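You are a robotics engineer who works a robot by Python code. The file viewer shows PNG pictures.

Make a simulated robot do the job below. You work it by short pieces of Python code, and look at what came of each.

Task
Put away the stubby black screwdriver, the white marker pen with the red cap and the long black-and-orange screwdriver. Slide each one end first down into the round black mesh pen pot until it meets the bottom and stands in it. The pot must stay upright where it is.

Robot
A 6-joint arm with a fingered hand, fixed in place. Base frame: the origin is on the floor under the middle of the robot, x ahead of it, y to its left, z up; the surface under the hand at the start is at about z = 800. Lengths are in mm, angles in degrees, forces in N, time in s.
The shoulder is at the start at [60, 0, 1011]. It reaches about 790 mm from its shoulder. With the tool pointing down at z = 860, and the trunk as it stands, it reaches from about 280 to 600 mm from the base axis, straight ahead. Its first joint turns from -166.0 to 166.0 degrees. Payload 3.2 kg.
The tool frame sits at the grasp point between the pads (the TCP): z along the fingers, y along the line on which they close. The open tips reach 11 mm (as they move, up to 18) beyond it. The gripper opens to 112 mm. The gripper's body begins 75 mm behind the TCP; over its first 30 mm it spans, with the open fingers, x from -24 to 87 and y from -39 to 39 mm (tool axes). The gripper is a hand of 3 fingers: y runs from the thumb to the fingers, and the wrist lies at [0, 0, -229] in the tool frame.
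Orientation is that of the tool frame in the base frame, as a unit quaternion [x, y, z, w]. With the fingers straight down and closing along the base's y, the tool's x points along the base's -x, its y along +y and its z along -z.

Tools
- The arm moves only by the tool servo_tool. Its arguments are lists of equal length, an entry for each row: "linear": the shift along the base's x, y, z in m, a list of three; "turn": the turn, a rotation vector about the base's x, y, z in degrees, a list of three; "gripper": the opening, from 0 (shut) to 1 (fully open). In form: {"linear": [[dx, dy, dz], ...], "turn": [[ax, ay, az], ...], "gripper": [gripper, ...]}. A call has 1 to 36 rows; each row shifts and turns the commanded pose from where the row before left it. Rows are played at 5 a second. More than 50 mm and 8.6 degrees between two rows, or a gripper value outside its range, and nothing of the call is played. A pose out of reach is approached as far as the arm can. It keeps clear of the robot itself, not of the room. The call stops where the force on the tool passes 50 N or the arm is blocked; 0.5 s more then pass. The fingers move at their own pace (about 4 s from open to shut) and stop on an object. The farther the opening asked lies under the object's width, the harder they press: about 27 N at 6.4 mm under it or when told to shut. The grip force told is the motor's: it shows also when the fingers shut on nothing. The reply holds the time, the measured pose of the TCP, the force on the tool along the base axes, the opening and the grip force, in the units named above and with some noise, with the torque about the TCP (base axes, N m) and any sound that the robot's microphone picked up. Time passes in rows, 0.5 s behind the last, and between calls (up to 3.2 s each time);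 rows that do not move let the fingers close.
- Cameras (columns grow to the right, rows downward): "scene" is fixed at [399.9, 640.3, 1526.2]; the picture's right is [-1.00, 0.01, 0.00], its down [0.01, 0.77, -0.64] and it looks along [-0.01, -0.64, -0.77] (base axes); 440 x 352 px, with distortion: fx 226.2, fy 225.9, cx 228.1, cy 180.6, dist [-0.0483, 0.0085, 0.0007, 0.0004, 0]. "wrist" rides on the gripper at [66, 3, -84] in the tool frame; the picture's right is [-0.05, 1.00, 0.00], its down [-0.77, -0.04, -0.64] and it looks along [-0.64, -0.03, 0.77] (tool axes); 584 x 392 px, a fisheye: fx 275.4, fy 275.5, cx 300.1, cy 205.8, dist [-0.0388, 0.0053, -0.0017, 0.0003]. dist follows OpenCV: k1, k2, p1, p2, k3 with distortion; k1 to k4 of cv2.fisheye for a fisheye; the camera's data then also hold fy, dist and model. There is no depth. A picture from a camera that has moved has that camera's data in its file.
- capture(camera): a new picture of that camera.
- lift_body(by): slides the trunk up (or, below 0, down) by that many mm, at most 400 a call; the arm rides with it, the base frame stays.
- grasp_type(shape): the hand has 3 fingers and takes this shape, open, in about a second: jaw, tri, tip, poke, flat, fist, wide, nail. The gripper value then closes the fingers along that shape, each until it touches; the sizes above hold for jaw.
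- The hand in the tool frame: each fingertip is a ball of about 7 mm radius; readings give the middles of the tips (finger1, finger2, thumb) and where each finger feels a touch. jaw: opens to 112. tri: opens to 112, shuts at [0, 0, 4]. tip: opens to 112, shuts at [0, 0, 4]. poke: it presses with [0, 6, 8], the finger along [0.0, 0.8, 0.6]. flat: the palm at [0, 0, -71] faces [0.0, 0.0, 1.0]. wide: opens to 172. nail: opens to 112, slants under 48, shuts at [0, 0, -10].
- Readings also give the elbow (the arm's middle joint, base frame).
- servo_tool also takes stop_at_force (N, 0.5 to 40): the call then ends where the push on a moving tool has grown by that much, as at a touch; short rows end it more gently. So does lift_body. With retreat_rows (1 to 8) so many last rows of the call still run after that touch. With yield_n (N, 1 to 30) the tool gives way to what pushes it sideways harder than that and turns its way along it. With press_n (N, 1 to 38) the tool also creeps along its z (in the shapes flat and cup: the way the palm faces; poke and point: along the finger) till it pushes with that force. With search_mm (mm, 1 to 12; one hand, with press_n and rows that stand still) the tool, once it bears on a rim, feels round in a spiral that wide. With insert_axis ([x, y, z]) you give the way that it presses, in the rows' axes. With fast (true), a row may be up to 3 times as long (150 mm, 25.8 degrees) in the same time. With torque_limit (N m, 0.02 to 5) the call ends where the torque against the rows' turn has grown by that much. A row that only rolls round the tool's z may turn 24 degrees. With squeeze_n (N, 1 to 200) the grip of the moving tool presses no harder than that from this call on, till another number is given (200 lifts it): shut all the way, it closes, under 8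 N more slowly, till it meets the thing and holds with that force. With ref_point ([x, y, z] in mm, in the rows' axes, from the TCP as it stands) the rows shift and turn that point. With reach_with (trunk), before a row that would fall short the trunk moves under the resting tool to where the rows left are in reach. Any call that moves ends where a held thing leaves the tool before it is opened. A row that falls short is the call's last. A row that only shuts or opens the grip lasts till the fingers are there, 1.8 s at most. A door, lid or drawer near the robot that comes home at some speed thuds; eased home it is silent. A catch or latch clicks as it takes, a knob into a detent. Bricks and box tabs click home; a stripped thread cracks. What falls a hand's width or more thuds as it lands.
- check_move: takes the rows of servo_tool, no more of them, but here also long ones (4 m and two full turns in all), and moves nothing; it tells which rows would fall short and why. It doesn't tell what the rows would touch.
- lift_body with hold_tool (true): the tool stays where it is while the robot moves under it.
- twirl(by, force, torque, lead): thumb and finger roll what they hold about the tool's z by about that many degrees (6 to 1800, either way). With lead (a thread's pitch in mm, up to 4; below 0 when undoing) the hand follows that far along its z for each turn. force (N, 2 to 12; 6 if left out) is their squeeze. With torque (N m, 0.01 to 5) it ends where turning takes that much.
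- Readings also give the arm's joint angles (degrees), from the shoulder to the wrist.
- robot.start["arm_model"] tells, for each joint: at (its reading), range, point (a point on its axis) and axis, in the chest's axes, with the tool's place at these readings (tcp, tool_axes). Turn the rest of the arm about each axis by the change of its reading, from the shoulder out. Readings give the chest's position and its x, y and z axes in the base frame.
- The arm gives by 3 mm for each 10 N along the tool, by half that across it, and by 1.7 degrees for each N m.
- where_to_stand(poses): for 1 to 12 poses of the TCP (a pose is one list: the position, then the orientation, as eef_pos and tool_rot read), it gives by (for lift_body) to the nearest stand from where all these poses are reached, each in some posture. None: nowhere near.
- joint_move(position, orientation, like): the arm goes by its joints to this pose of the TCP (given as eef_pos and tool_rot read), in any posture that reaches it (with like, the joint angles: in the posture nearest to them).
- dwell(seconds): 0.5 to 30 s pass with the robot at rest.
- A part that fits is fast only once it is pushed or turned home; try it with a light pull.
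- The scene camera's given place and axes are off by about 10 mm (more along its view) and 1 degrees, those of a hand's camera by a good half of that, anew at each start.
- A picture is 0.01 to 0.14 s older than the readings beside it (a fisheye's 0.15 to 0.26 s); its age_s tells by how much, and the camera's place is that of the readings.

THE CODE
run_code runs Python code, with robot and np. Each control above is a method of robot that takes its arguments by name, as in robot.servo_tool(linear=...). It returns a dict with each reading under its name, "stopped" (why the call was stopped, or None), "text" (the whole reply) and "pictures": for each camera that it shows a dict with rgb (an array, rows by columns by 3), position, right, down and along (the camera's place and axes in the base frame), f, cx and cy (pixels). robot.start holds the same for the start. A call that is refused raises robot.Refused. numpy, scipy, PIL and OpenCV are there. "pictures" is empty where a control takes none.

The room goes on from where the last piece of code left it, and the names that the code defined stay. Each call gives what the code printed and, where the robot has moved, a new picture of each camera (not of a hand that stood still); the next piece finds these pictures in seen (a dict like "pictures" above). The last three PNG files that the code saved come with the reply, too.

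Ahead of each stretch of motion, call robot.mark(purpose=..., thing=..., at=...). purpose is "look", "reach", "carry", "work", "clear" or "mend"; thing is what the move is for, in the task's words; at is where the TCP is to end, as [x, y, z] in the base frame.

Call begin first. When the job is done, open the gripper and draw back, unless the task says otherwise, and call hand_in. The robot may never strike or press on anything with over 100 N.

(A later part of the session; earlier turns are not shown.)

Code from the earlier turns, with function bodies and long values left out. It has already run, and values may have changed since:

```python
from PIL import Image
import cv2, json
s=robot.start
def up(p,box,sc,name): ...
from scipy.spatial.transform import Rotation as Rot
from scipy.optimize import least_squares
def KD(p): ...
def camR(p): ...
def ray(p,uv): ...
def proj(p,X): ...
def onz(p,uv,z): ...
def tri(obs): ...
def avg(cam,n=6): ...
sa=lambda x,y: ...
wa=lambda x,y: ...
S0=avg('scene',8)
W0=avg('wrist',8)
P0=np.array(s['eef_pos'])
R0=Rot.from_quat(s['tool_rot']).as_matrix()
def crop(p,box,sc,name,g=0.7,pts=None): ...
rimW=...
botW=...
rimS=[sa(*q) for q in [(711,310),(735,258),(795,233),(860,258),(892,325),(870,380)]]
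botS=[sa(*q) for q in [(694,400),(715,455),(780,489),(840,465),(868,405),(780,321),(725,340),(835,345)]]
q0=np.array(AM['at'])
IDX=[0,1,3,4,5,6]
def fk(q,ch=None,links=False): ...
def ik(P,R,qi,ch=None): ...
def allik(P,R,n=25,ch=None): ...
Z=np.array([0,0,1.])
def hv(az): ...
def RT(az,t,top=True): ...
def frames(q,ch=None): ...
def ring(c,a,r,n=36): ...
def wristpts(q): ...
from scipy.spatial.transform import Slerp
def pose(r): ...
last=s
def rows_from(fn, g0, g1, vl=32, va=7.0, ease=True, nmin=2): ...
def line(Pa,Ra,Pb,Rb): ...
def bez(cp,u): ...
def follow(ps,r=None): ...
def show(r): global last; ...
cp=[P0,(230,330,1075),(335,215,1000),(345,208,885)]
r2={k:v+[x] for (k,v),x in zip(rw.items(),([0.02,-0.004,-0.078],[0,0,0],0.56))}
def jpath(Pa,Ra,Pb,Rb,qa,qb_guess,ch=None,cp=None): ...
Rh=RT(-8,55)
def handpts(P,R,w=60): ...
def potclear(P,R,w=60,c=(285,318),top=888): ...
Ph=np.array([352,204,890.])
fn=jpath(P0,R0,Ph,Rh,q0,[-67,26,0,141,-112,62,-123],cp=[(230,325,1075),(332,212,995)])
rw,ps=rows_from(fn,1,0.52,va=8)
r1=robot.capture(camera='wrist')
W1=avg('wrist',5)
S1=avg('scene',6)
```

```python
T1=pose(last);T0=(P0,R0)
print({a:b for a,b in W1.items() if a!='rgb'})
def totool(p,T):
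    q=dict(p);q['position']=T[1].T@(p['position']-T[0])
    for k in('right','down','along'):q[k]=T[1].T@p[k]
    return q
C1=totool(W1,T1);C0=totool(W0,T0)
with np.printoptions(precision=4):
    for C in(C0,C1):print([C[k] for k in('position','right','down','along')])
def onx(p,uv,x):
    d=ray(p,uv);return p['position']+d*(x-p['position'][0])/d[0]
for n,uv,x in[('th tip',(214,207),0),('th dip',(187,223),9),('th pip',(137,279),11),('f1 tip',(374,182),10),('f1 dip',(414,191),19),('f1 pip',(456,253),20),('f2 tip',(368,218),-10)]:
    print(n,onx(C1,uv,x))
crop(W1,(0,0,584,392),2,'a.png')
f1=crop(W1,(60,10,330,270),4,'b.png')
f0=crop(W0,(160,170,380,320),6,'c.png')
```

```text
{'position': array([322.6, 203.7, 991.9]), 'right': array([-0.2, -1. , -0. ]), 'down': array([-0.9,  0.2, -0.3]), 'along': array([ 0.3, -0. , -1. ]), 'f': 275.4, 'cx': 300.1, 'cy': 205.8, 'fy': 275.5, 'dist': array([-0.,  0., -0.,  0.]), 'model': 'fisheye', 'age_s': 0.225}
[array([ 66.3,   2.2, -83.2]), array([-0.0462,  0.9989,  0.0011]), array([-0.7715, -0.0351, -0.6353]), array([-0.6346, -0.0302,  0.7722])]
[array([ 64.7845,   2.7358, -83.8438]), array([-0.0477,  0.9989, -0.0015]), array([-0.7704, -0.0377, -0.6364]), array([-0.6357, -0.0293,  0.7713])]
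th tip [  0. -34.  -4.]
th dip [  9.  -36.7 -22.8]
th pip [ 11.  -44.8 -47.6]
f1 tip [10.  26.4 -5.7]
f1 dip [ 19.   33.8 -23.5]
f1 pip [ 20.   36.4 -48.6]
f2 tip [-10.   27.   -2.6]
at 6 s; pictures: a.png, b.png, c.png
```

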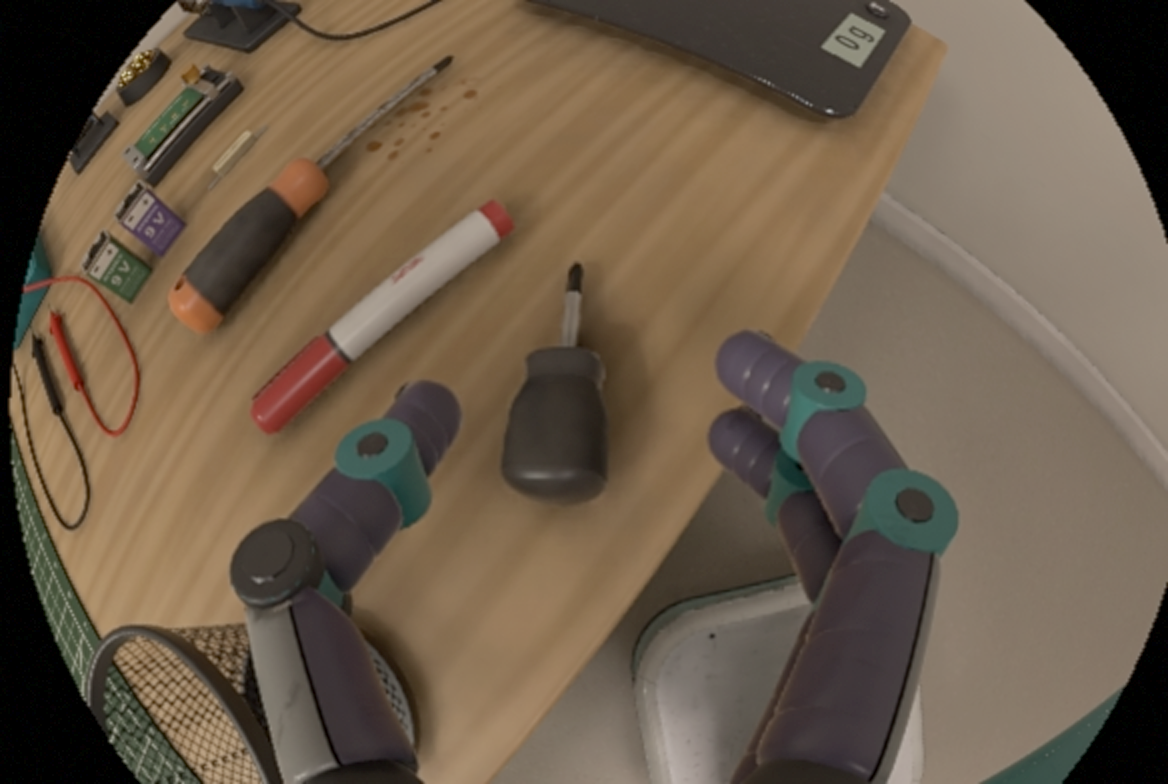

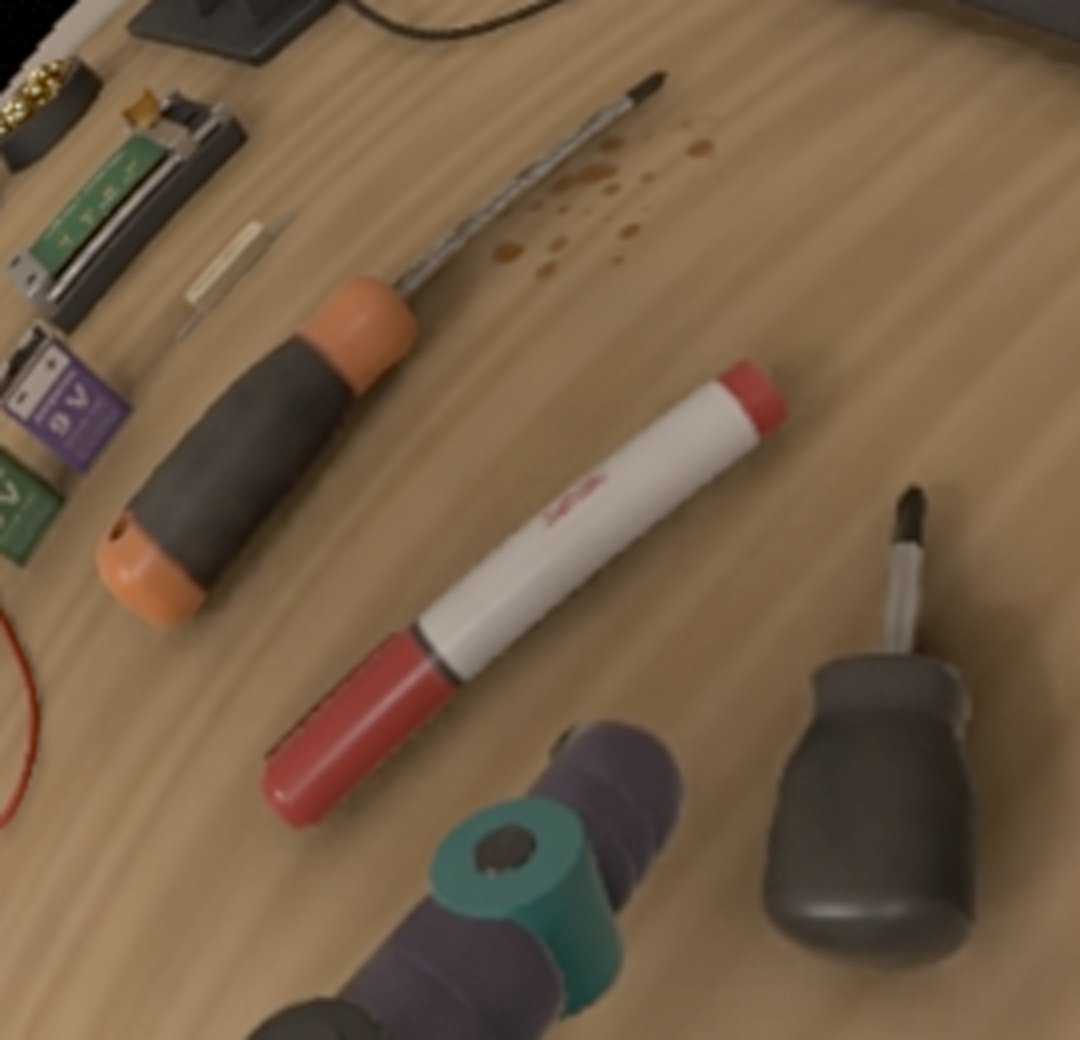

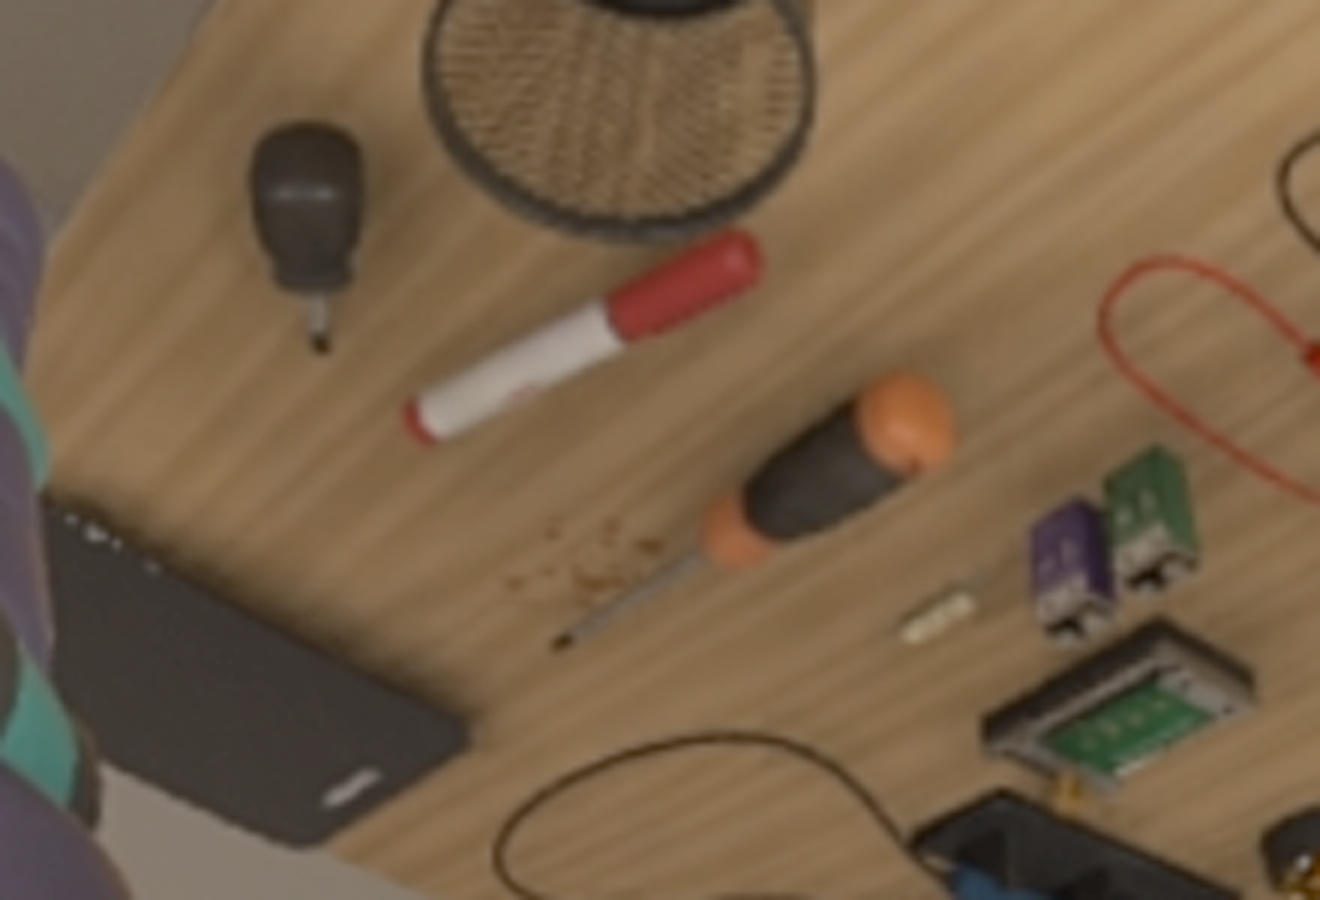

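```python
def multi(items,name,g=0.65):
    ims=[]
    for p,(x0,y0,x1,y1),sc in items:
        im=cv2.resize(p['rgb'][y0:y1,x0:x1],None,fx=sc,fy=sc,interpolation=cv2.INTER_CUBIC)
        ims.append((255*(im/255.)**g).astype(np.uint8))
    H=max(i.shape[0] for i in ims)
    Image.fromarray(np.hstack([np.pad(i,((0,H-i.shape[0]),(0,0),(0,0))) for i in ims])).save(name)
multi([(W1,(180,160,240,250),10),(W1,(345,160,405,250),10)],'a.png')
multi([(W0,(120,155,180,245),10),(W0,(405,155,465,245),10)],'b.png')
multi([(S0,(155,200,255,290),8),(S1,(225,160,275,230),12)],'c.png')
```

```text
at 6 s; pictures: a.png, b.png, c.png
```

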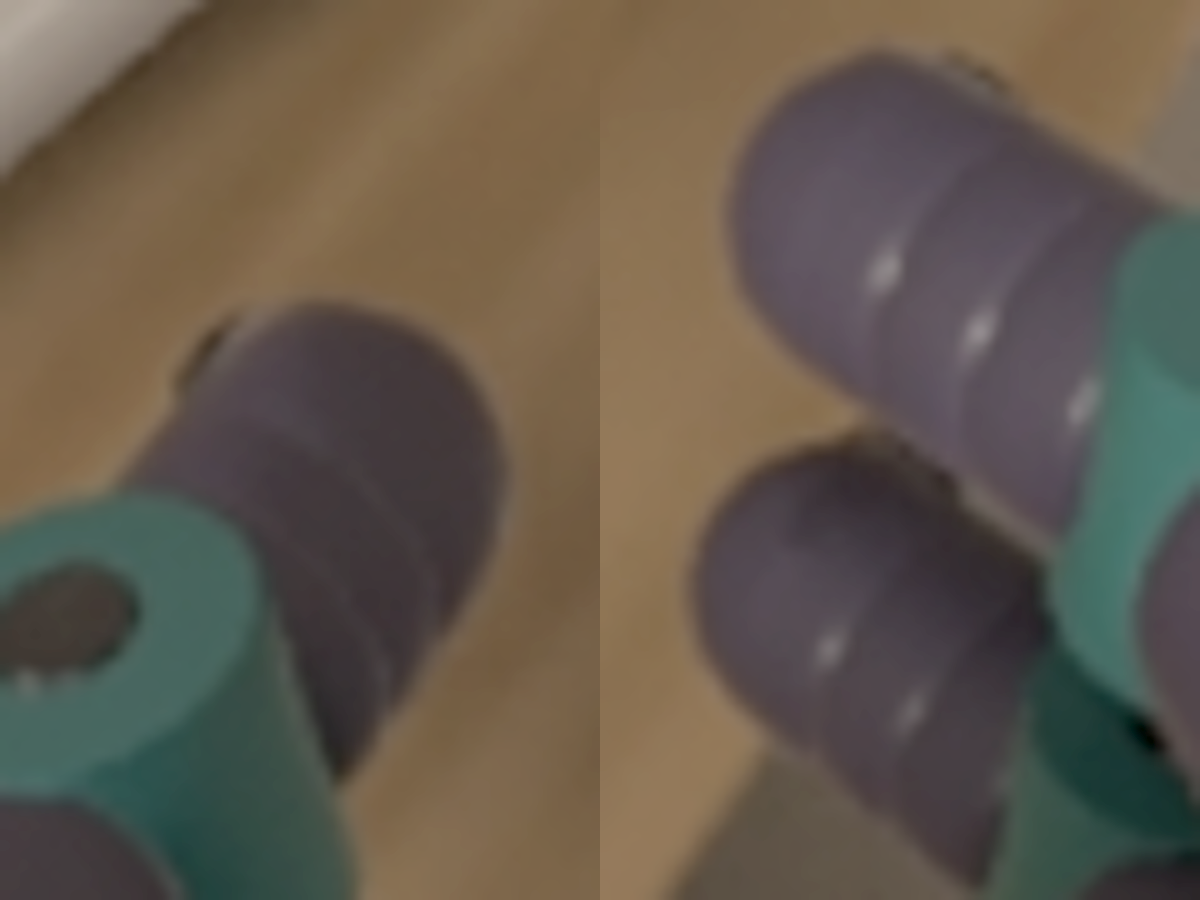

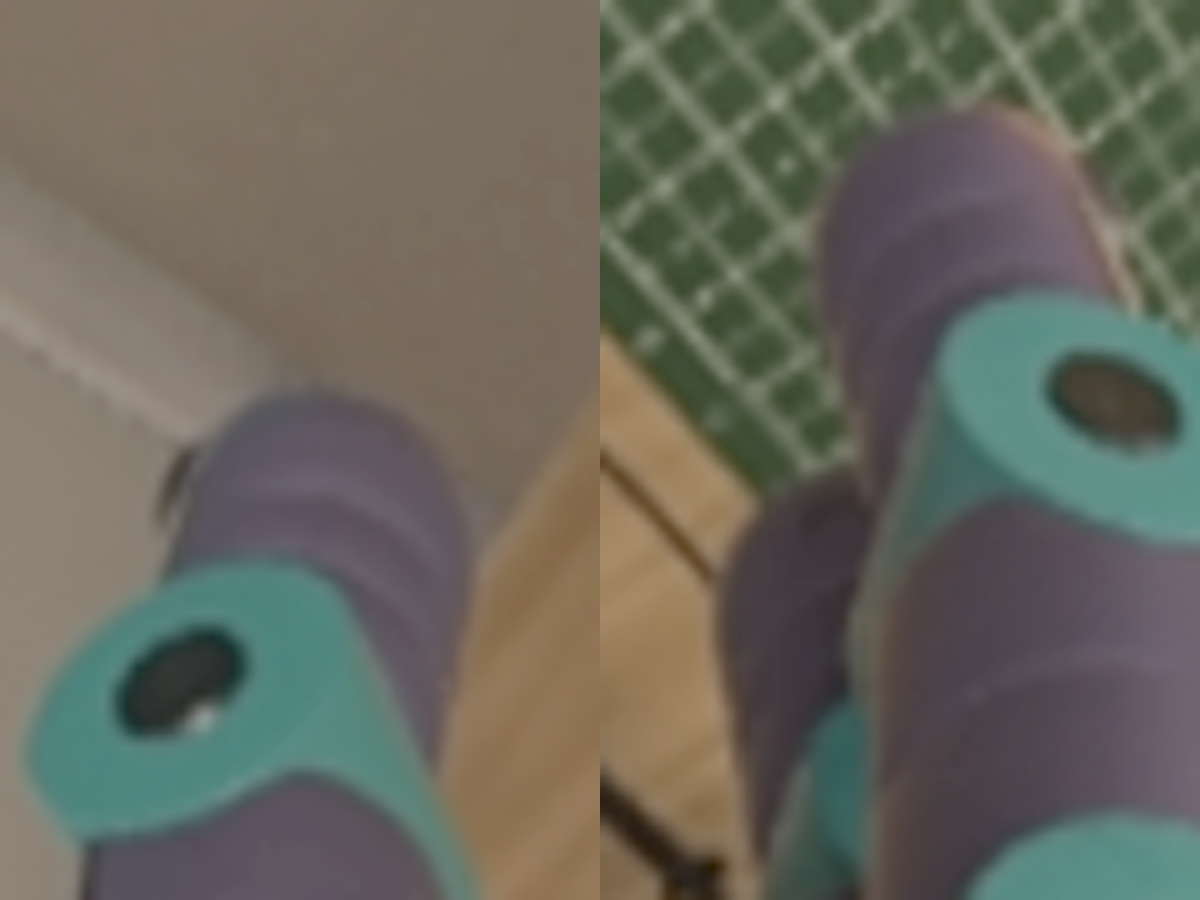

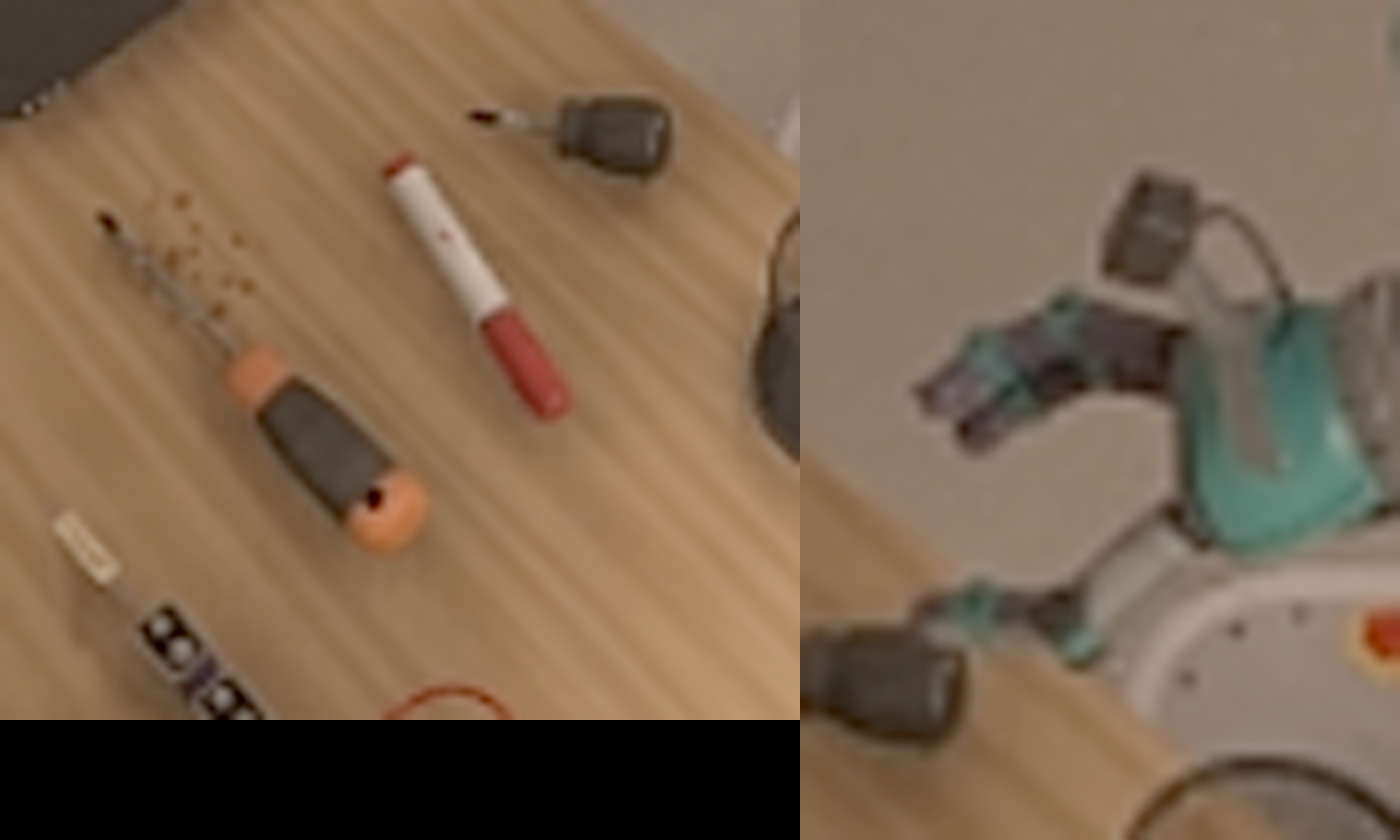

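```python
def cf(x0,y0,sc,ox=0): return lambda x,y:(x0+(x-ox+.5)/sc-.5,y0+(y+.5)/sc-.5)
fs=cf(155,200,8);fs1=cf(225,160,12,800);g2=cf(0,0,2);g3=cf(0,0,3)
V={'W0':W0,'W1':W1,'S':S0}
obs={'st1':{'W0':f0(650,545),'W1':f1(509,252),'S':fs(219,309)},
'st2':{'W0':f0(515,583),'W1':f1(700,149),'S':fs(182,201)},
'st3':{'W0':f0(553,532),'W1':f1(629,231),'S':fs(238,240)},
'st4':{'W0':f0(611,527),'W1':f1(546,270),'S':fs(247,287)},
'st5':{'W0':f0(586,574),'W1':f1(597,174),'S':fs(174,257)},
'tcorner':{'W1':g2(947,44),'S':g3(535,480)},
'stubtip':{'W0':f0(320,344),'W1':f1(910,515),'S':fs(483,117)},
'longtip':{'W0':f0(560,643),'W1':f1(646,87),'S':fs(108,223)},
'res':{'W0':f0(937,617),'W1':f1(227,266),'S':fs(86,547)},
'hole':{'W0':f0(912,467),'W1':f1(119,530),'S':fs(374,497)},
'logo':{'W0':f0(525,392),'W1':f1(574,500),'S':fs(446,238)},
}
flat=['st1','st2','st3','st4','st5','tcorner']
CN=dict(C0);CN['position']=np.array([66,2.7,-83.7])
for k in('right','down','along'):CN[k]=(C0[k]+C1[k])/2
tipobs=[((0,-36.4,4.2),cf(180,160,10)(347,462)),((10,35.1,4.4),cf(345,160,10,600)(893,215)),((-10,35.1,4.4),cf(345,160,10,600)(838,592)),
((0,-63.5,3.5),cf(120,155,10)(320,545)),((10,62.5,4.4),cf(405,155,10,600)(965,255)),((-10,62.5,4.4),cf(405,155,10,600)(850,615))]
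sceneobs=[(T0[0]+T0[1]@[10,62.5,4.4],cf(300,150,9)(409,818)),(T0[0]+T0[1]@[-10,62.5,4.4],cf(300,150,9)(328,818)),
(T1[0]+T1[1]@[10,35,4.4],fs1(937,398)),(T1[0]+T1[1]@[-10,35,4.4],fs1(977,432)),(T1[0]+T1[1]@[0,-36,4.2],fs1(933,612))]
def corr(p,d):
    q=dict(p);M=camR(p);q['position']=p['position']+M@d[:3]
    M=M@Rot.from_rotvec(np.radians(d[3:6])).as_matrix()
    q['right'],q['down'],q['along']=M.T;return q
def BA(wt=1.0):
    names=list(obs);wv=[k for k in V if k!='S']
    X0=[tri([(V[v],uv) for v,uv in obs[n].items()])[0] for n in names]
    n0=13+6*len(wv)
    def cams(x):
        c={k:corr(corr(V[k],x[13+6*i:19+6*i]),x[:6]) for i,k in enumerate(wv)};c['S']=corr(V['S'],x[6:12]);return c
    def f(x):
        c=cams(x);X=x[n0:].reshape(-1,3);r=[x[:3]/5,x[3:6]/.55,x[6:9]/10,x[9:12]/1,x[13:n0]/np.tile([.6,.6,.6,.12,.12,.12],len(wv))]
        for n,P in zip(names,X):
            for v,uv in obs[n].items(): r.append((proj(c[v],P)-uv)/(0.35 if n in flat else 0.6))
            if n in flat:r.append([(P[2]-x[12])/.3])
        cn=corr(CN,x[:6])
        for P,uv in tipobs:r.append((proj(cn,P)-uv)/1.5*wt)
        for P,uv in sceneobs:r.append((proj(c['S'],P)-uv)/.7)
        return np.concatenate(r)
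    o=least_squares(f,np.r_[np.zeros(12),790,np.zeros(6*len(wv)),np.ravel(X0)],loss='soft_l1',f_scale=2)
    sd=np.sqrt(np.diag(np.linalg.inv(o.jac.T@o.jac)))
    with np.printoptions(precision=2):print('wrist',o.x[:6],sd[:6],'\nscene',o.x[6:12],'table',o.x[12],sd[12],'rms',np.std(o.fun))
    print('tips',np.array([proj(corr(CN,o.x[:6]),P)-uv for P,uv in tipobs]).ravel())
    return o.x,cams(o.x),dict(zip(names,o.x[n0:].reshape(-1,3)))
x,c,X=BA(0.01);print(X)
x,c,X=BA(1);print(X)
```

```text
wrist [ 5.38 -6.73  1.66 -0.65 -0.    0.06] [2.19 1.77 3.26 0.24 0.26 0.36] 
scene [-1.63  3.83  7.04  0.48  0.68 -0.49] table 797.224695633567 2.929835408190776 rms 0.595968541889495
tips [-13.2   4.7   4.4   2.4   3.8   3.1  -3.3   4.3  -0.2   2.3  -0.1   2.7]
{'st1': array([545.7, 289. , 797.2]), 'st2': array([567.9, 235.5, 797.2]), 'st3': array([540.3, 254.9, 797.2]), 'st4': array([534.4, 277.5, 797.2]), 'st5': array([567.3, 264.1, 797.3]), 'tcorner': array([608.7, -97. , 797.2]), 'stubtip': array([434.6, 196.9, 804.9]), 'longtip': array([597.1, 249.4, 803.3]), 'res': array([585.1, 391.9, 801.5]), 'hole': array([471. , 382.8, 827.4]), 'logo': array([449.7, 262.9, 812.2])}
wrist [ 4.69 -5.16 -1.44 -0.54  0.03 -0.13] [0.74 0.44 0.96 0.15 0.17 0.24] 
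scene [ 0.26  8.13  9.    0.83  0.59 -0.66] table 800.6459938267568 1.7174190572473607 rms 0.9302600937298886
tips [-9.5  1.   3.8 -0.3  3.3 -0.3  1.   0.6 -2.5  0.  -1.9 -0.2]
{'st1': array([543.2, 290. , 800.6]), 'st2': array([565.5, 236.7, 800.6]), 'st3': array([537.9, 256. , 800.6]), 'st4': array([531.9, 278.5, 800.7]), 'st5': array([564.8, 265.2, 800.7]), 'tcorner': array([607.9, -95.6, 800.7]), 'stubtip': array([432.6, 197.8, 808.3]), 'longtip': array([594.5, 250.7, 806.8]), 'res': array([581.9, 392.6, 804.9]), 'hole': array([468.4, 383.3, 830.5]), 'logo': array([447.5, 263.7, 815.5])}
at 6 s; pictures: none, as the robot has not moved
```

```python
x,c,X=BA(.4);ZT=x[12];DW=x[:6];DS=x[6:12];CT=corr(CN,DW)
for n,uv,xx in[('th tip',(214.2,205.8),0),('th dip',(187,223),9),('th pip',(137,279),11),('f1 tip',(374,181),10),('f1 dip',(414,191),19),('f1 pip',(456,253),20),('f2 tip',(368,218.5),-10)]:
    print(n,onx(CT,uv,xx))
print('tip',tri([(c['W1'],f1(912,486)),(c['S'],fs(466,116)),(c['W0'],f0(321,354))]))
print('shaft black/silver',tri([(c['W1'],f1(907,543)),(c['S'],fs(499,119)),(c['W0'],f0(319,333))]))
print('bulb',tri([(c['W1'],f1(870,855)),(c['S'],fs(635,137)),(c['W0'],f0(307,187))]))
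for z in(812,815):
    print(z,[onz(c['W1'],f1(*q),z) for q in[(764,885),(974,900),(772,810),(972,820),(812,690),(968,705),(866,962),(900,655)]])
rimW1=[g2(*q) for q in[(97,690),(100,660),(122,634),(160,638),(200,665),(235,710),(262,765)]]
botW1=[g2(*q) for q in[(385,658),(404,690),(413,725)]]
def res(v):
    return np.concatenate([np.linalg.norm(onz(c[k],u,v[2])[:,:2]-v[:2],axis=1)-v[3] for k,u in(('W0',rimW),('S',rimS),('W1',rimW1))]+[np.linalg.norm(onz(c[k],u,ZT+3)[:,:2]-v[:2],axis=1)-v[4] for k,u in(('W0',botW),('S',botS),('W1',botW1))])
o=least_squares(res,[285,320,890,42,40]);print(o.x,o.fun)
crop(c['W1'],(0,270,240,392),5,'a.png',pts=np.vstack([ring((*o.x[:2],o.x[2]),Z,o.x[3],60),ring((*o.x[:2],ZT+3),Z,o.x[4],60)]))
```

```text
wrist [ 4.62 -5.48 -1.25 -0.59  0.06  0.04] [1.1  0.79 1.71 0.17 0.19 0.32] 
scene [-0.93  6.46  8.25  0.71  0.68 -0.55] table 800.1055300815818 2.1173752633442326 rms 0.6728889579034519
tips [-9.6  1.8  3.8 -0.   3.4  0.   0.7  1.6 -2.3  0.1 -1.7 -0.1]
th tip [  0.  -32.2   5.1]
th dip [  9.  -35.6 -14.9]
th pip [ 11.  -44.9 -41.8]
f1 tip [10.  33.6  4.5]
f1 dip [ 19.   42.3 -14.2]
f1 pip [ 20.   45.5 -42. ]
f2 tip [-10.   33.4   4.7]
tip (array([440.5, 195.8, 805.3]), [0.5, 0.3, 0.5])
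shaft black/silver (array([425.8, 199.6, 809.9]), [0.5, 0.4, 0.5])
bulb (array([364.9, 213.6, 815.3]), [1.7, 1.0, 1.1])
812 [array([365.3, 233.2, 812. ]), array([356.7, 198.2, 812. ]), array([378.1, 230.1, 812. ]), array([370.3, 196.2, 812. ]), array([398.8, 220.2, 812. ]), array([390.8, 193.3, 812. ]), array([349.4, 217.7, 812. ]), array([402.4, 203.7, 812. ])]
815 [array([364.6, 232.6, 815. ]), array([356.2, 198.2, 815. ]), array([377.3, 229.6, 815. ]), array([369.6, 196.2, 815. ]), array([397.6, 219.9, 815. ]), array([389.8, 193.4, 815. ]), array([349. , 217.4, 815. ]), array([401.2, 203.6, 815. ])]
[278.  324.4 893.9  39.2  41.3] [-0.3  0.   0.   0.2  0.2  0.8  0.3 -0.4 -0.   0.6 -0.4 -0.9  0.8  0.2  1.6  0.5 -1.3 -0.7 -1.3  0.5  0.5 -0.2  0.4 -0.  -1.2 -0.4 -1.2 -0.2  0.4  0.4 -0.4
 -0.4  0.3  1.4  2.4  2.3  0.2 -1.7 -1.3 -0.2 -1.5  2.   2.6 -1.1  2.5 -1.7 -2.  -2.2]
at 6 s; pictures: a.png
```

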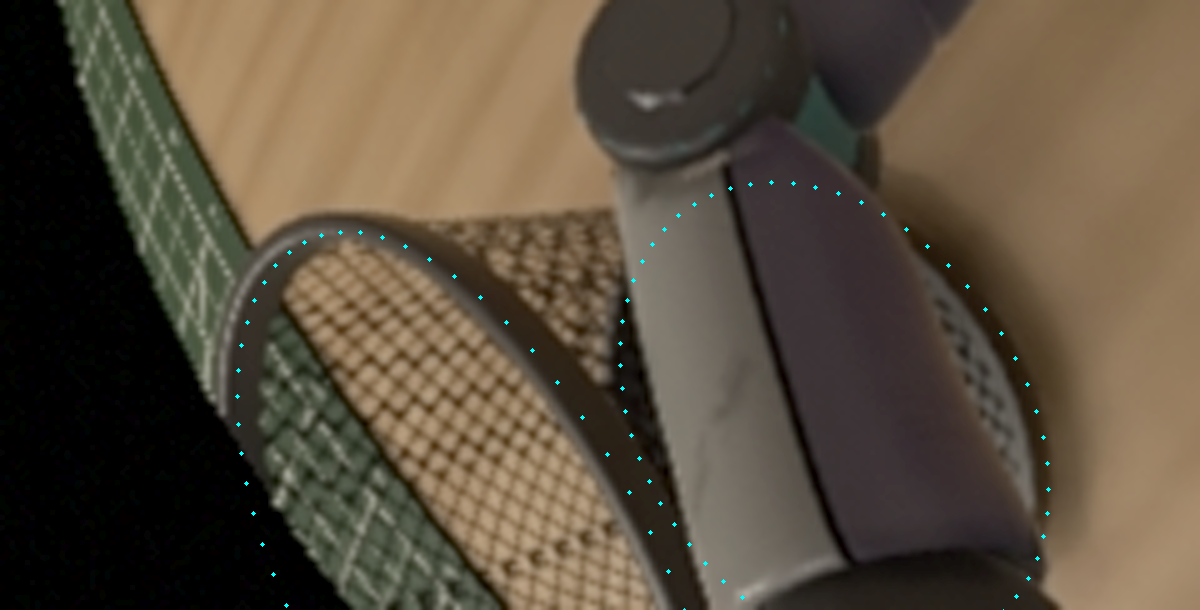

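```python
from scipy import ndimage as ndi
PC=np.array([278,324.4]);ZR=897
def mask_dark(p,seed,thr):
    g=cv2.resize(p['rgb'][:,:,0].astype(np.float32),None,fx=4,fy=4,interpolation=cv2.INTER_CUBIC)
    lab,_=ndi.label(g<thr);return ndi.binary_fill_holes(ndi.binary_closing(lab==lab[int(seed[1]*4),int(seed[0]*4)],iterations=6))
print(W1['rgb'][225,245:312:3,0],W1['rgb'][238:258,277,0])
m1=mask_dark(W1,(277,222),62)
def prof(p,m,A,B,ss):
    a=(B-A)/np.linalg.norm(B-A);out=[]
    for s_ in ss:
        r_=0
        for r in np.arange(.25,25,.25):
            u=np.round((proj(p,ring(A+a*s_,a,r))+.5)*4-.5).astype(int)
            if m[u[:,1],u[:,0]].all():r_=r
            else:break
        out.append(r_)
    return np.array(out)
TIP=np.array([440.5,195.6,805.5])
for yb in(214.6,215.1,215.6):
    Bc=np.array([360,yb,817.5]);ss=np.arange(38,98,2)
    print(yb,dict(zip(ss.tolist(),prof(c['W1'],m1,TIP,Bc,ss).tolist())))
Bc=np.array([360,215.1,817.5]);rr=prof(c['W1'],m1,TIP,Bc,ss);a_=(Bc-TIP)/np.linalg.norm(Bc-TIP)
mod=np.vstack([ring(TIP+a_*s_,a_,r,24) for s_,r in zip(ss[::2],rr[::2])]+[[TIP]])
crop(c['W1'],(230,120,330,270),7,'a.png',pts=mod);crop(c['S'],(205,200,250,230),22,'b.png',pts=mod);crop(c['W0'],(190,180,235,235),16,'c.png',pts=mod)
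```

```text
[70 66 50 33 35 36 35 35 35 34 33 34 31 29 27 24 21 16 16 25 44 51 58] [52 43 37 35 34 33 34 33 34 36 40 46 53 57 64 68 68 69 72 75]
214.6 {38: 0.0, 40: 2.75, 42: 6.25, 44: 9.75, 46: 13.25, 48: 14.0, 50: 13.5, 52: 13.5, 54: 13.75, 56: 14.25, 58: 15.0, 60: 15.75, 62: 16.5, 64: 17.0, 66: 17.5, 68: 17.75, 70: 17.75, 72: 18.0, 74: 18.0, 76: 18.5, 78: 18.5, 80: 18.5, 82: 18.5, 84: 18.5, 86: 18.0, 88: 17.25, 90: 16.25, 92: 13.0, 94: 8.5, 96: 1.5}
215.1 {38: 0.0, 40: 2.75, 42: 6.25, 44: 9.75, 46: 13.0, 48: 13.75, 50: 13.25, 52: 13.25, 54: 13.5, 56: 13.75, 58: 14.75, 60: 15.5, 62: 16.25, 64: 16.75, 66: 17.0, 68: 17.5, 70: 17.5, 72: 17.5, 74: 17.5, 76: 18.0, 78: 18.0, 80: 18.0, 82: 18.0, 84: 18.0, 86: 17.75, 88: 17.25, 90: 16.0, 92: 12.75, 94: 7.75, 96: 1.5}
215.6 {38: 0.0, 40: 2.75, 42: 6.25, 44: 9.75, 46: 13.0, 48: 13.5, 50: 13.0, 52: 13.0, 54: 13.0, 56: 13.5, 58: 14.5, 60: 15.0, 62: 15.75, 64: 16.5, 66: 16.75, 68: 17.0, 70: 17.0, 72: 17.25, 74: 17.0, 76: 17.75, 78: 17.5, 80: 17.5, 82: 17.5, 84: 17.5, 86: 17.5, 88: 16.75, 90: 15.25, 92: 12.25, 94: 7.75, 96: 1.25}
at 6 s; pictures: a.png, b.png, c.png
```

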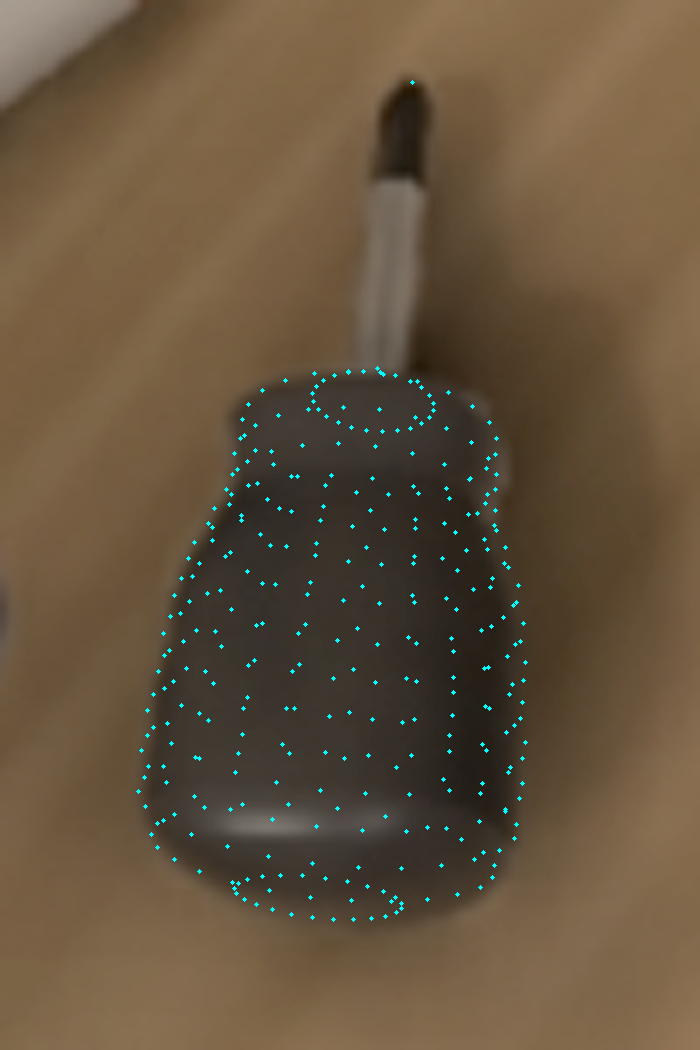

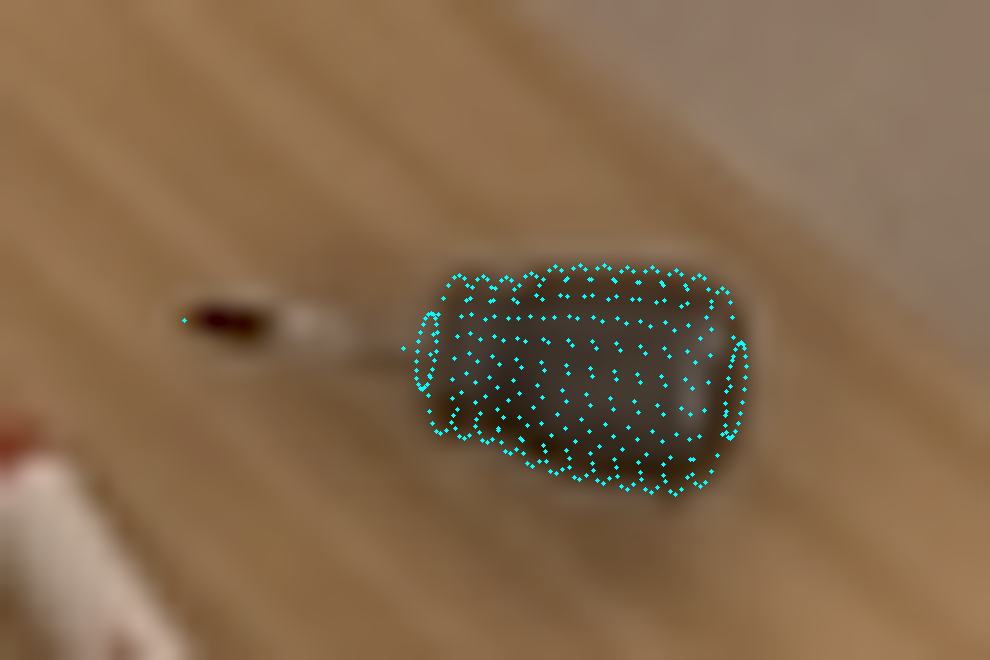

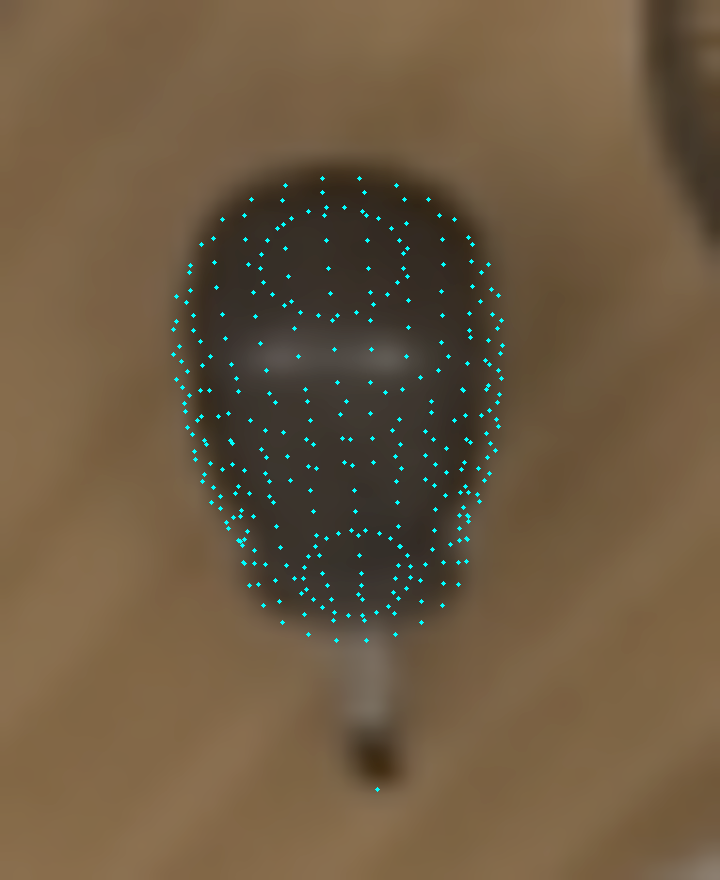

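```python
def camTCP(p):
    R=camR(p)@camR(CN).T;return p['position']-R@CN['position'],R
Pc,Rc=camTCP(W1);print(Pc,np.degrees(Rot.from_matrix(Rc@Rh.T).as_rotvec()))
Pc=(Pc+T1[0])/2;Rc=Rh
Gs=np.array([360,214.9,819.]);Rg=RT(-9,58);Pg=Gs-4.4*Rg[:,2]
Pm=Pg+[-1,-2,24]
rw,ps=rows_from(line(Pc,Rc,Pm,Rg),.52,.52,vl=14)
print(robot.check_move(**rows_from(line(Pc,Rc,Pg,Rg),.52,.52,vl=14)[0])['text'])
robot.mark(purpose='reach',thing='stubby black screwdriver',at=Pg.tolist())
show(robot.servo_tool(**rw));Pc,Rc=Pm,Rg
W2=avg('wrist',4);print(Pc,camTCP(W2)[0])
crop(corr(W2,DW),(0,0,584,392),2,'a.png',pts=np.vstack([mod,ring((*PC,894),Z,39.2),np.array(list(X.values()))]))
```

```text
[353.8 202.  890. ] [-0.  -0.2  0. ]
every row is in reach
fingertips at the last pose, as now bent (base frame): [[359.0, 180.0, 827.0], [348.0, 182.0, 810.0], [365.0, 251.0, 819.0]]
time: 7.1
eef_pos: [354.4, 214.2, 843.3]
tool_rot: [0.87, -0.071, 0.486, 0.037]
contact_force: [-0.3, 0.9, 0.5]
wrist_torque: [0.0, 0.01, 0.02]
gripper_width: 57.7
gripper_force: 0.0
shape: jaw
fingertips: [[10.1, 35.3, 4.2], [-10.2, 35.0, 3.7], [0.0, -36.4, 4.4]]
joint angles: [-67.3, 38.3, 0.0, 136.9, -119.1, 67.2, -113.7]
elbow: [140.7, 194.2, 1220.9]
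joints allow a turn about the tool's z of: [280.0, -50.0]
trunk travel left (down, up): [-494.0, 96.0]
chest position: [0.3, 0.7, 1010.1]
chest axes: [[1.0, 0.0, 0.0001], [0.0, 1.0, -0.0005], [-0.0001, 0.0005, 1.0]]
[355.3 213.5 845.3] [355.  214.9 842.5]
at 7 s; pictures: scene, wrist, a.png
```

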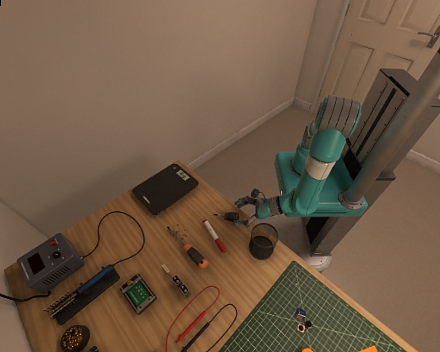

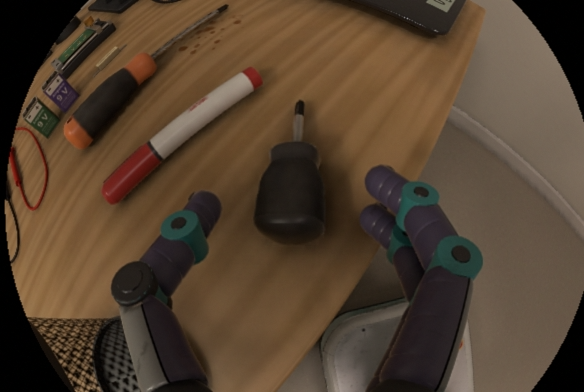

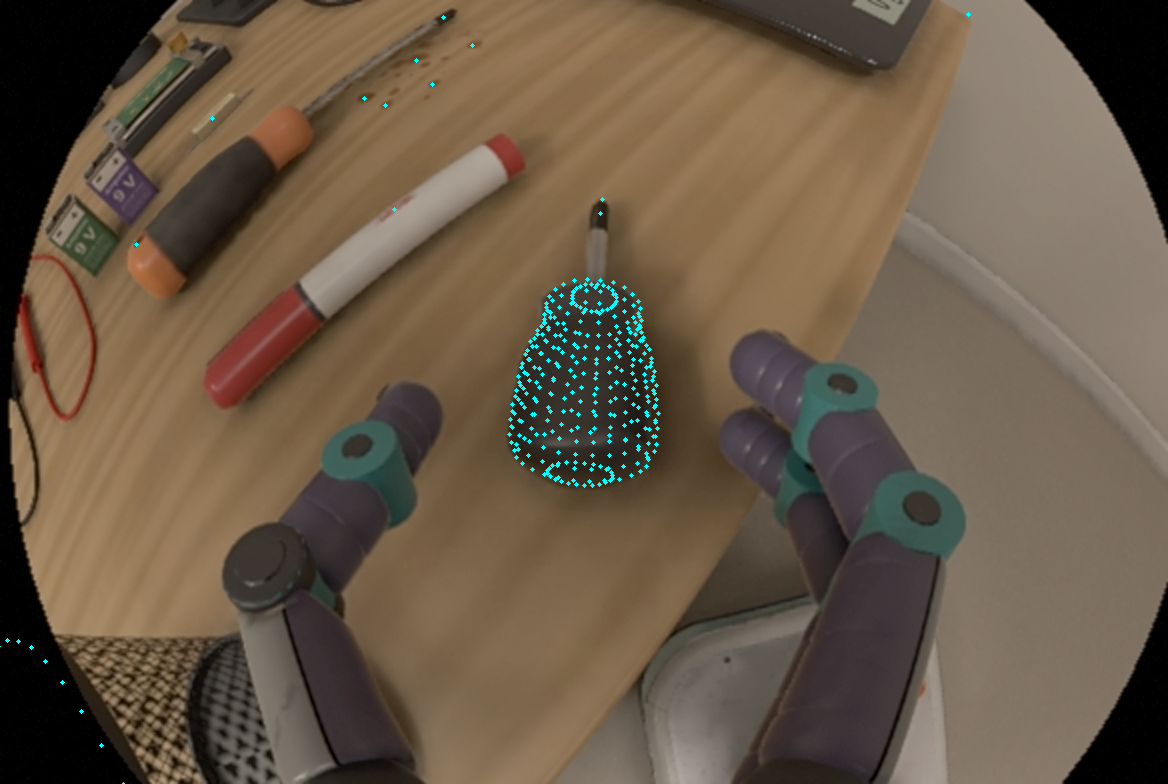

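```python
V['W2']=W2
for n,q in {'st1':(364,99),'st2':(474,45),'st3':(433,84),'st4':(385,106),'st5':(419,60),'stubtip':(600,215),'longtip':(446,16),'res':(214,117),'hole':(136,243),'logo':(396,207)}.items():obs[n]['W2']=g2(*q)
tipobs[:3]=[((0,-36.4,4.2),g2(410,413)),((10,35.1,4.2),g2(762,362)),((-10,35.1,4.0),g2(749,437))]
x,c,X=BA(.7);ZT=x[12];DW=x[:6];DS=x[6:12];CT=corr(CN,DW);print(X['stubtip'])
Pc=(camTCP(W2)[0]+pose(last)[0])/2
rw,ps=rows_from(line(Pc,Rc,Pg,Rg),.52,.52,vl=5,ease=False)
show(robot.servo_tool(**rw,stop_at_force=4));Pc=Pg
if not last['stopped']:
    show(robot.servo_tool(linear=[[0,0,0]],turn=[[0,0,0]],gripper=[0],squeeze_n=15))
W3=avg('wrist',3)
crop(corr(W3,DW),(100,60,500,392),3,'a.png',pts=mod)
```

```text
wrist [ 4.07 -5.05  0.28 -0.49  0.11 -0.04] [0.65 0.52 0.96 0.15 0.16 0.28] 
scene [-1.21  6.48  8.34  0.68  0.7  -0.63] table 798.8508609292229 1.552590076150656 rms 0.653302362545209
tips [-0.3  0.7 -0.7 -0.2 -0.4  0.9 -0.1  1.   0.3 -0.5  0.6 -0.3]
[432.8 198.2 806.7]
time: 8.4
eef_pos: [356.4, 217.5, 822.1]
tool_rot: [0.871, -0.071, 0.485, 0.037]
contact_force: [0.4, -0.6, -1.0]
wrist_torque: [-0.03, 0.03, 0.01]
gripper_width: 57.7
gripper_force: 0.0
shape: jaw
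fingertips: [[10.1, 35.3, 4.2], [-10.2, 35.0, 3.7], [0.0, -36.4, 4.4]]
joint angles: [-67.0, 43.0, 0.0, 135.3, -121.5, 67.9, -110.3]
elbow: [149.8, 210.8, 1205.6]
joints allow a turn about the tool's z of: [280.0, -60.0]
trunk travel left (down, up): [-494.0, 96.0]
chest position: [0.4, 0.4, 1010.1]
chest axes: [[1.0, 0.0, -0.0001], [0.0, 1.0, -0.0002], [0.0001, 0.0002, 1.0]]
time: 10.3
eef_pos: [356.3, 217.6, 822.3]
tool_rot: [0.871, -0.071, 0.485, 0.037]
contact_force: [-0.1, -0.3, -1.0]
mean force: [0.13, -0.13, 0.1]
wrist_torque: [0.0, -0.01, 0.02]
gripper_width: 29.5
gripper_force: 9.9
shape: jaw
fingertips: [[10.2, 20.0, 4.2], [-9.7, 22.5, 5.2], [0.7, -22.1, 2.8]]
touch: [[7.5, 16.9, 6.7], [-8.8, 19.0, 4.5], [0.1, -17.1, 3.0]]
joint angles: [-67.0, 43.0, 0.0, 135.3, -121.5, 67.9, -110.3]
elbow: [146.6, 212.1, 1203.0]
joints allow a turn about the tool's z of: [280.0, -60.0]
trunk travel left (down, up): [-494.0, 96.0]
chest position: [0.4, 0.4, 1010.1]
chest axes: [[1.0, 0.0, 0.0], [0.0, 1.0, -0.0001], [0.0, 0.0001, 1.0]]
at 10 s; pictures: scene, wrist, a.png
```

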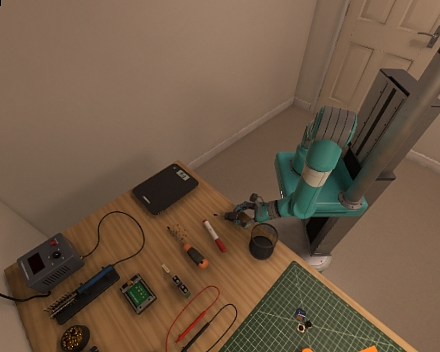

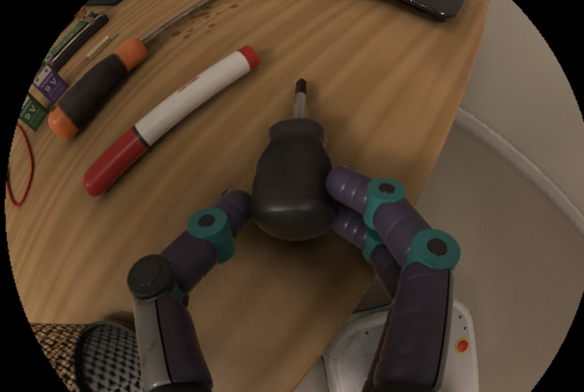

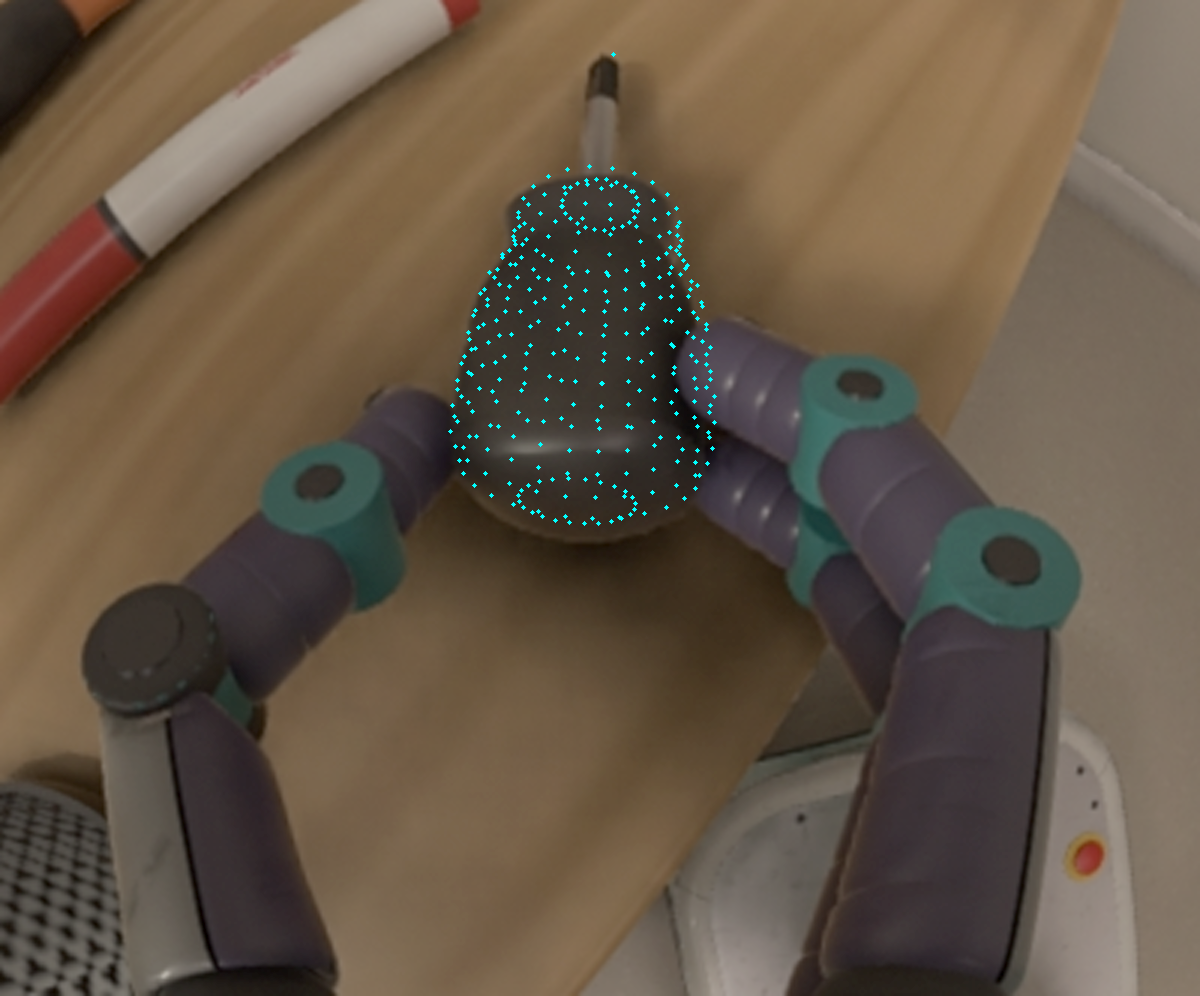

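```python
o=least_squares(res,[285,320,890,42,40]);print('pot',o.x,ZT);PC=o.x[:2];ZR=o.x[2]+2.5
P3,R3=camTCP(W3);c3=corr(W3,DW);g=cf(100,60,3)
tipT=R3.T@(onz(c3,g(605,55),804)-P3);print('tip in tool',tipT,P3)
print(onx(CT,g(319,482),8.5),onx(CT,g(858,384),18),onx(CT,g(150,638),11),onx(CT,g(1011,560),19),onx(CT,g(916,395),17.5),onx(CT,g(262,492),8))
def fingermodel(op=0):
    S=[]
    for xx,tp,dp,pp in[(10,(20.5,4.2),(34,-12),(42,-39)),(-10,(22.5,5),(35,-12),(42,-39)),(0,(-22.1,2.8),(-32,-15),(-43,-42))]:
        sg=np.sign(tp[0]);tp=np.array([xx,tp[0]+sg*op,tp[1]]);dp=np.array([xx,dp[0]+sg*op*.7,dp[1]]);pp=np.array([xx,pp[0]+sg*op*.35,pp[1]])
        for u in np.linspace(0,1,6):S.append([*(tp+(dp-tp)*u),6.9]);S.append([*(dp+(pp-dp)*u),7.3])
        for e in(-7.5,7.5):S+=[[*q,0] for q in ring(dp+[e,0,0],(1,0,0),6.8,16)]
    return np.array(S)
def wallclear(P,R,S):
    w=P+S[:,:3]@R.T;r=np.linalg.norm(w[:,:2]-PC,axis=1);dz=w[:,2]-ZR
    d=np.where(dz<0,38.2-r,np.hypot(np.maximum(38.2-r,0)+np.maximum(r-41,0),dz));return (d-S[:,3]).min()
AZ=-9
for tilt in(0,5,10,15,20,25):
    R=RT(AZ,-tilt);best=None
    for roll in(-6,-3,0,3,6):
      R_=R@Rot.from_euler('x',roll,degrees=True).as_matrix()
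      z=ZT+2.5-(R_@tipT)[2];S0_,S4=fingermodel(0),fingermodel(3)
      for du in np.arange(-12,6,1.):
        for dv in np.arange(-6,7,1.):
            P=np.r_[PC,z]+du*hv(AZ)+dv*hv(AZ+90);cl=wallclear(P,R_,S4)
            if best is None or cl>best[0]:best=(cl,wallclear(P,R_,S0_),roll,du,dv,z,*((P+R_@tipT-np.r_[PC,0])@np.array([hv(AZ),hv(AZ+90)]).T))
    print(tilt,np.array(best))
```

```text
pot [278.2 324.1 893.1  39.2  41.3] 798.8508609292229
tip in tool [30.8  6.1 85.1] [355.7 216.9 822.6]
[  8.5 -28.5 -13.5] [ 18.   32.3 -11.2] [ 11.  -40.5 -38.7] [ 19.   39.9 -38.2] [ 17.5  38.7 -12.7] [  8.  -35.9 -14.4]
0 [ -3.8  -3.9  -6.    1.   -1.  885.4  31.8 -16. ]
5 [ -2.6  -0.8   0.   -5.    3.  888.8  18.3  -3.1]
10 [ -1.7  -0.    3.   -6.    4.  890.7   9.5   2.3]
15 [ -1.6   0.5  -3.   -6.    2.  891.1   1.8  -8.6]
20 [ -1.5   0.1   0.  -10.    3.  891.9 -10.2  -3.1]
25 [ -1.9  -0.3   6.  -10.    5.  891.7 -18.1   7.8]
at 10 s; pictures: none, as the robot has not moved
```

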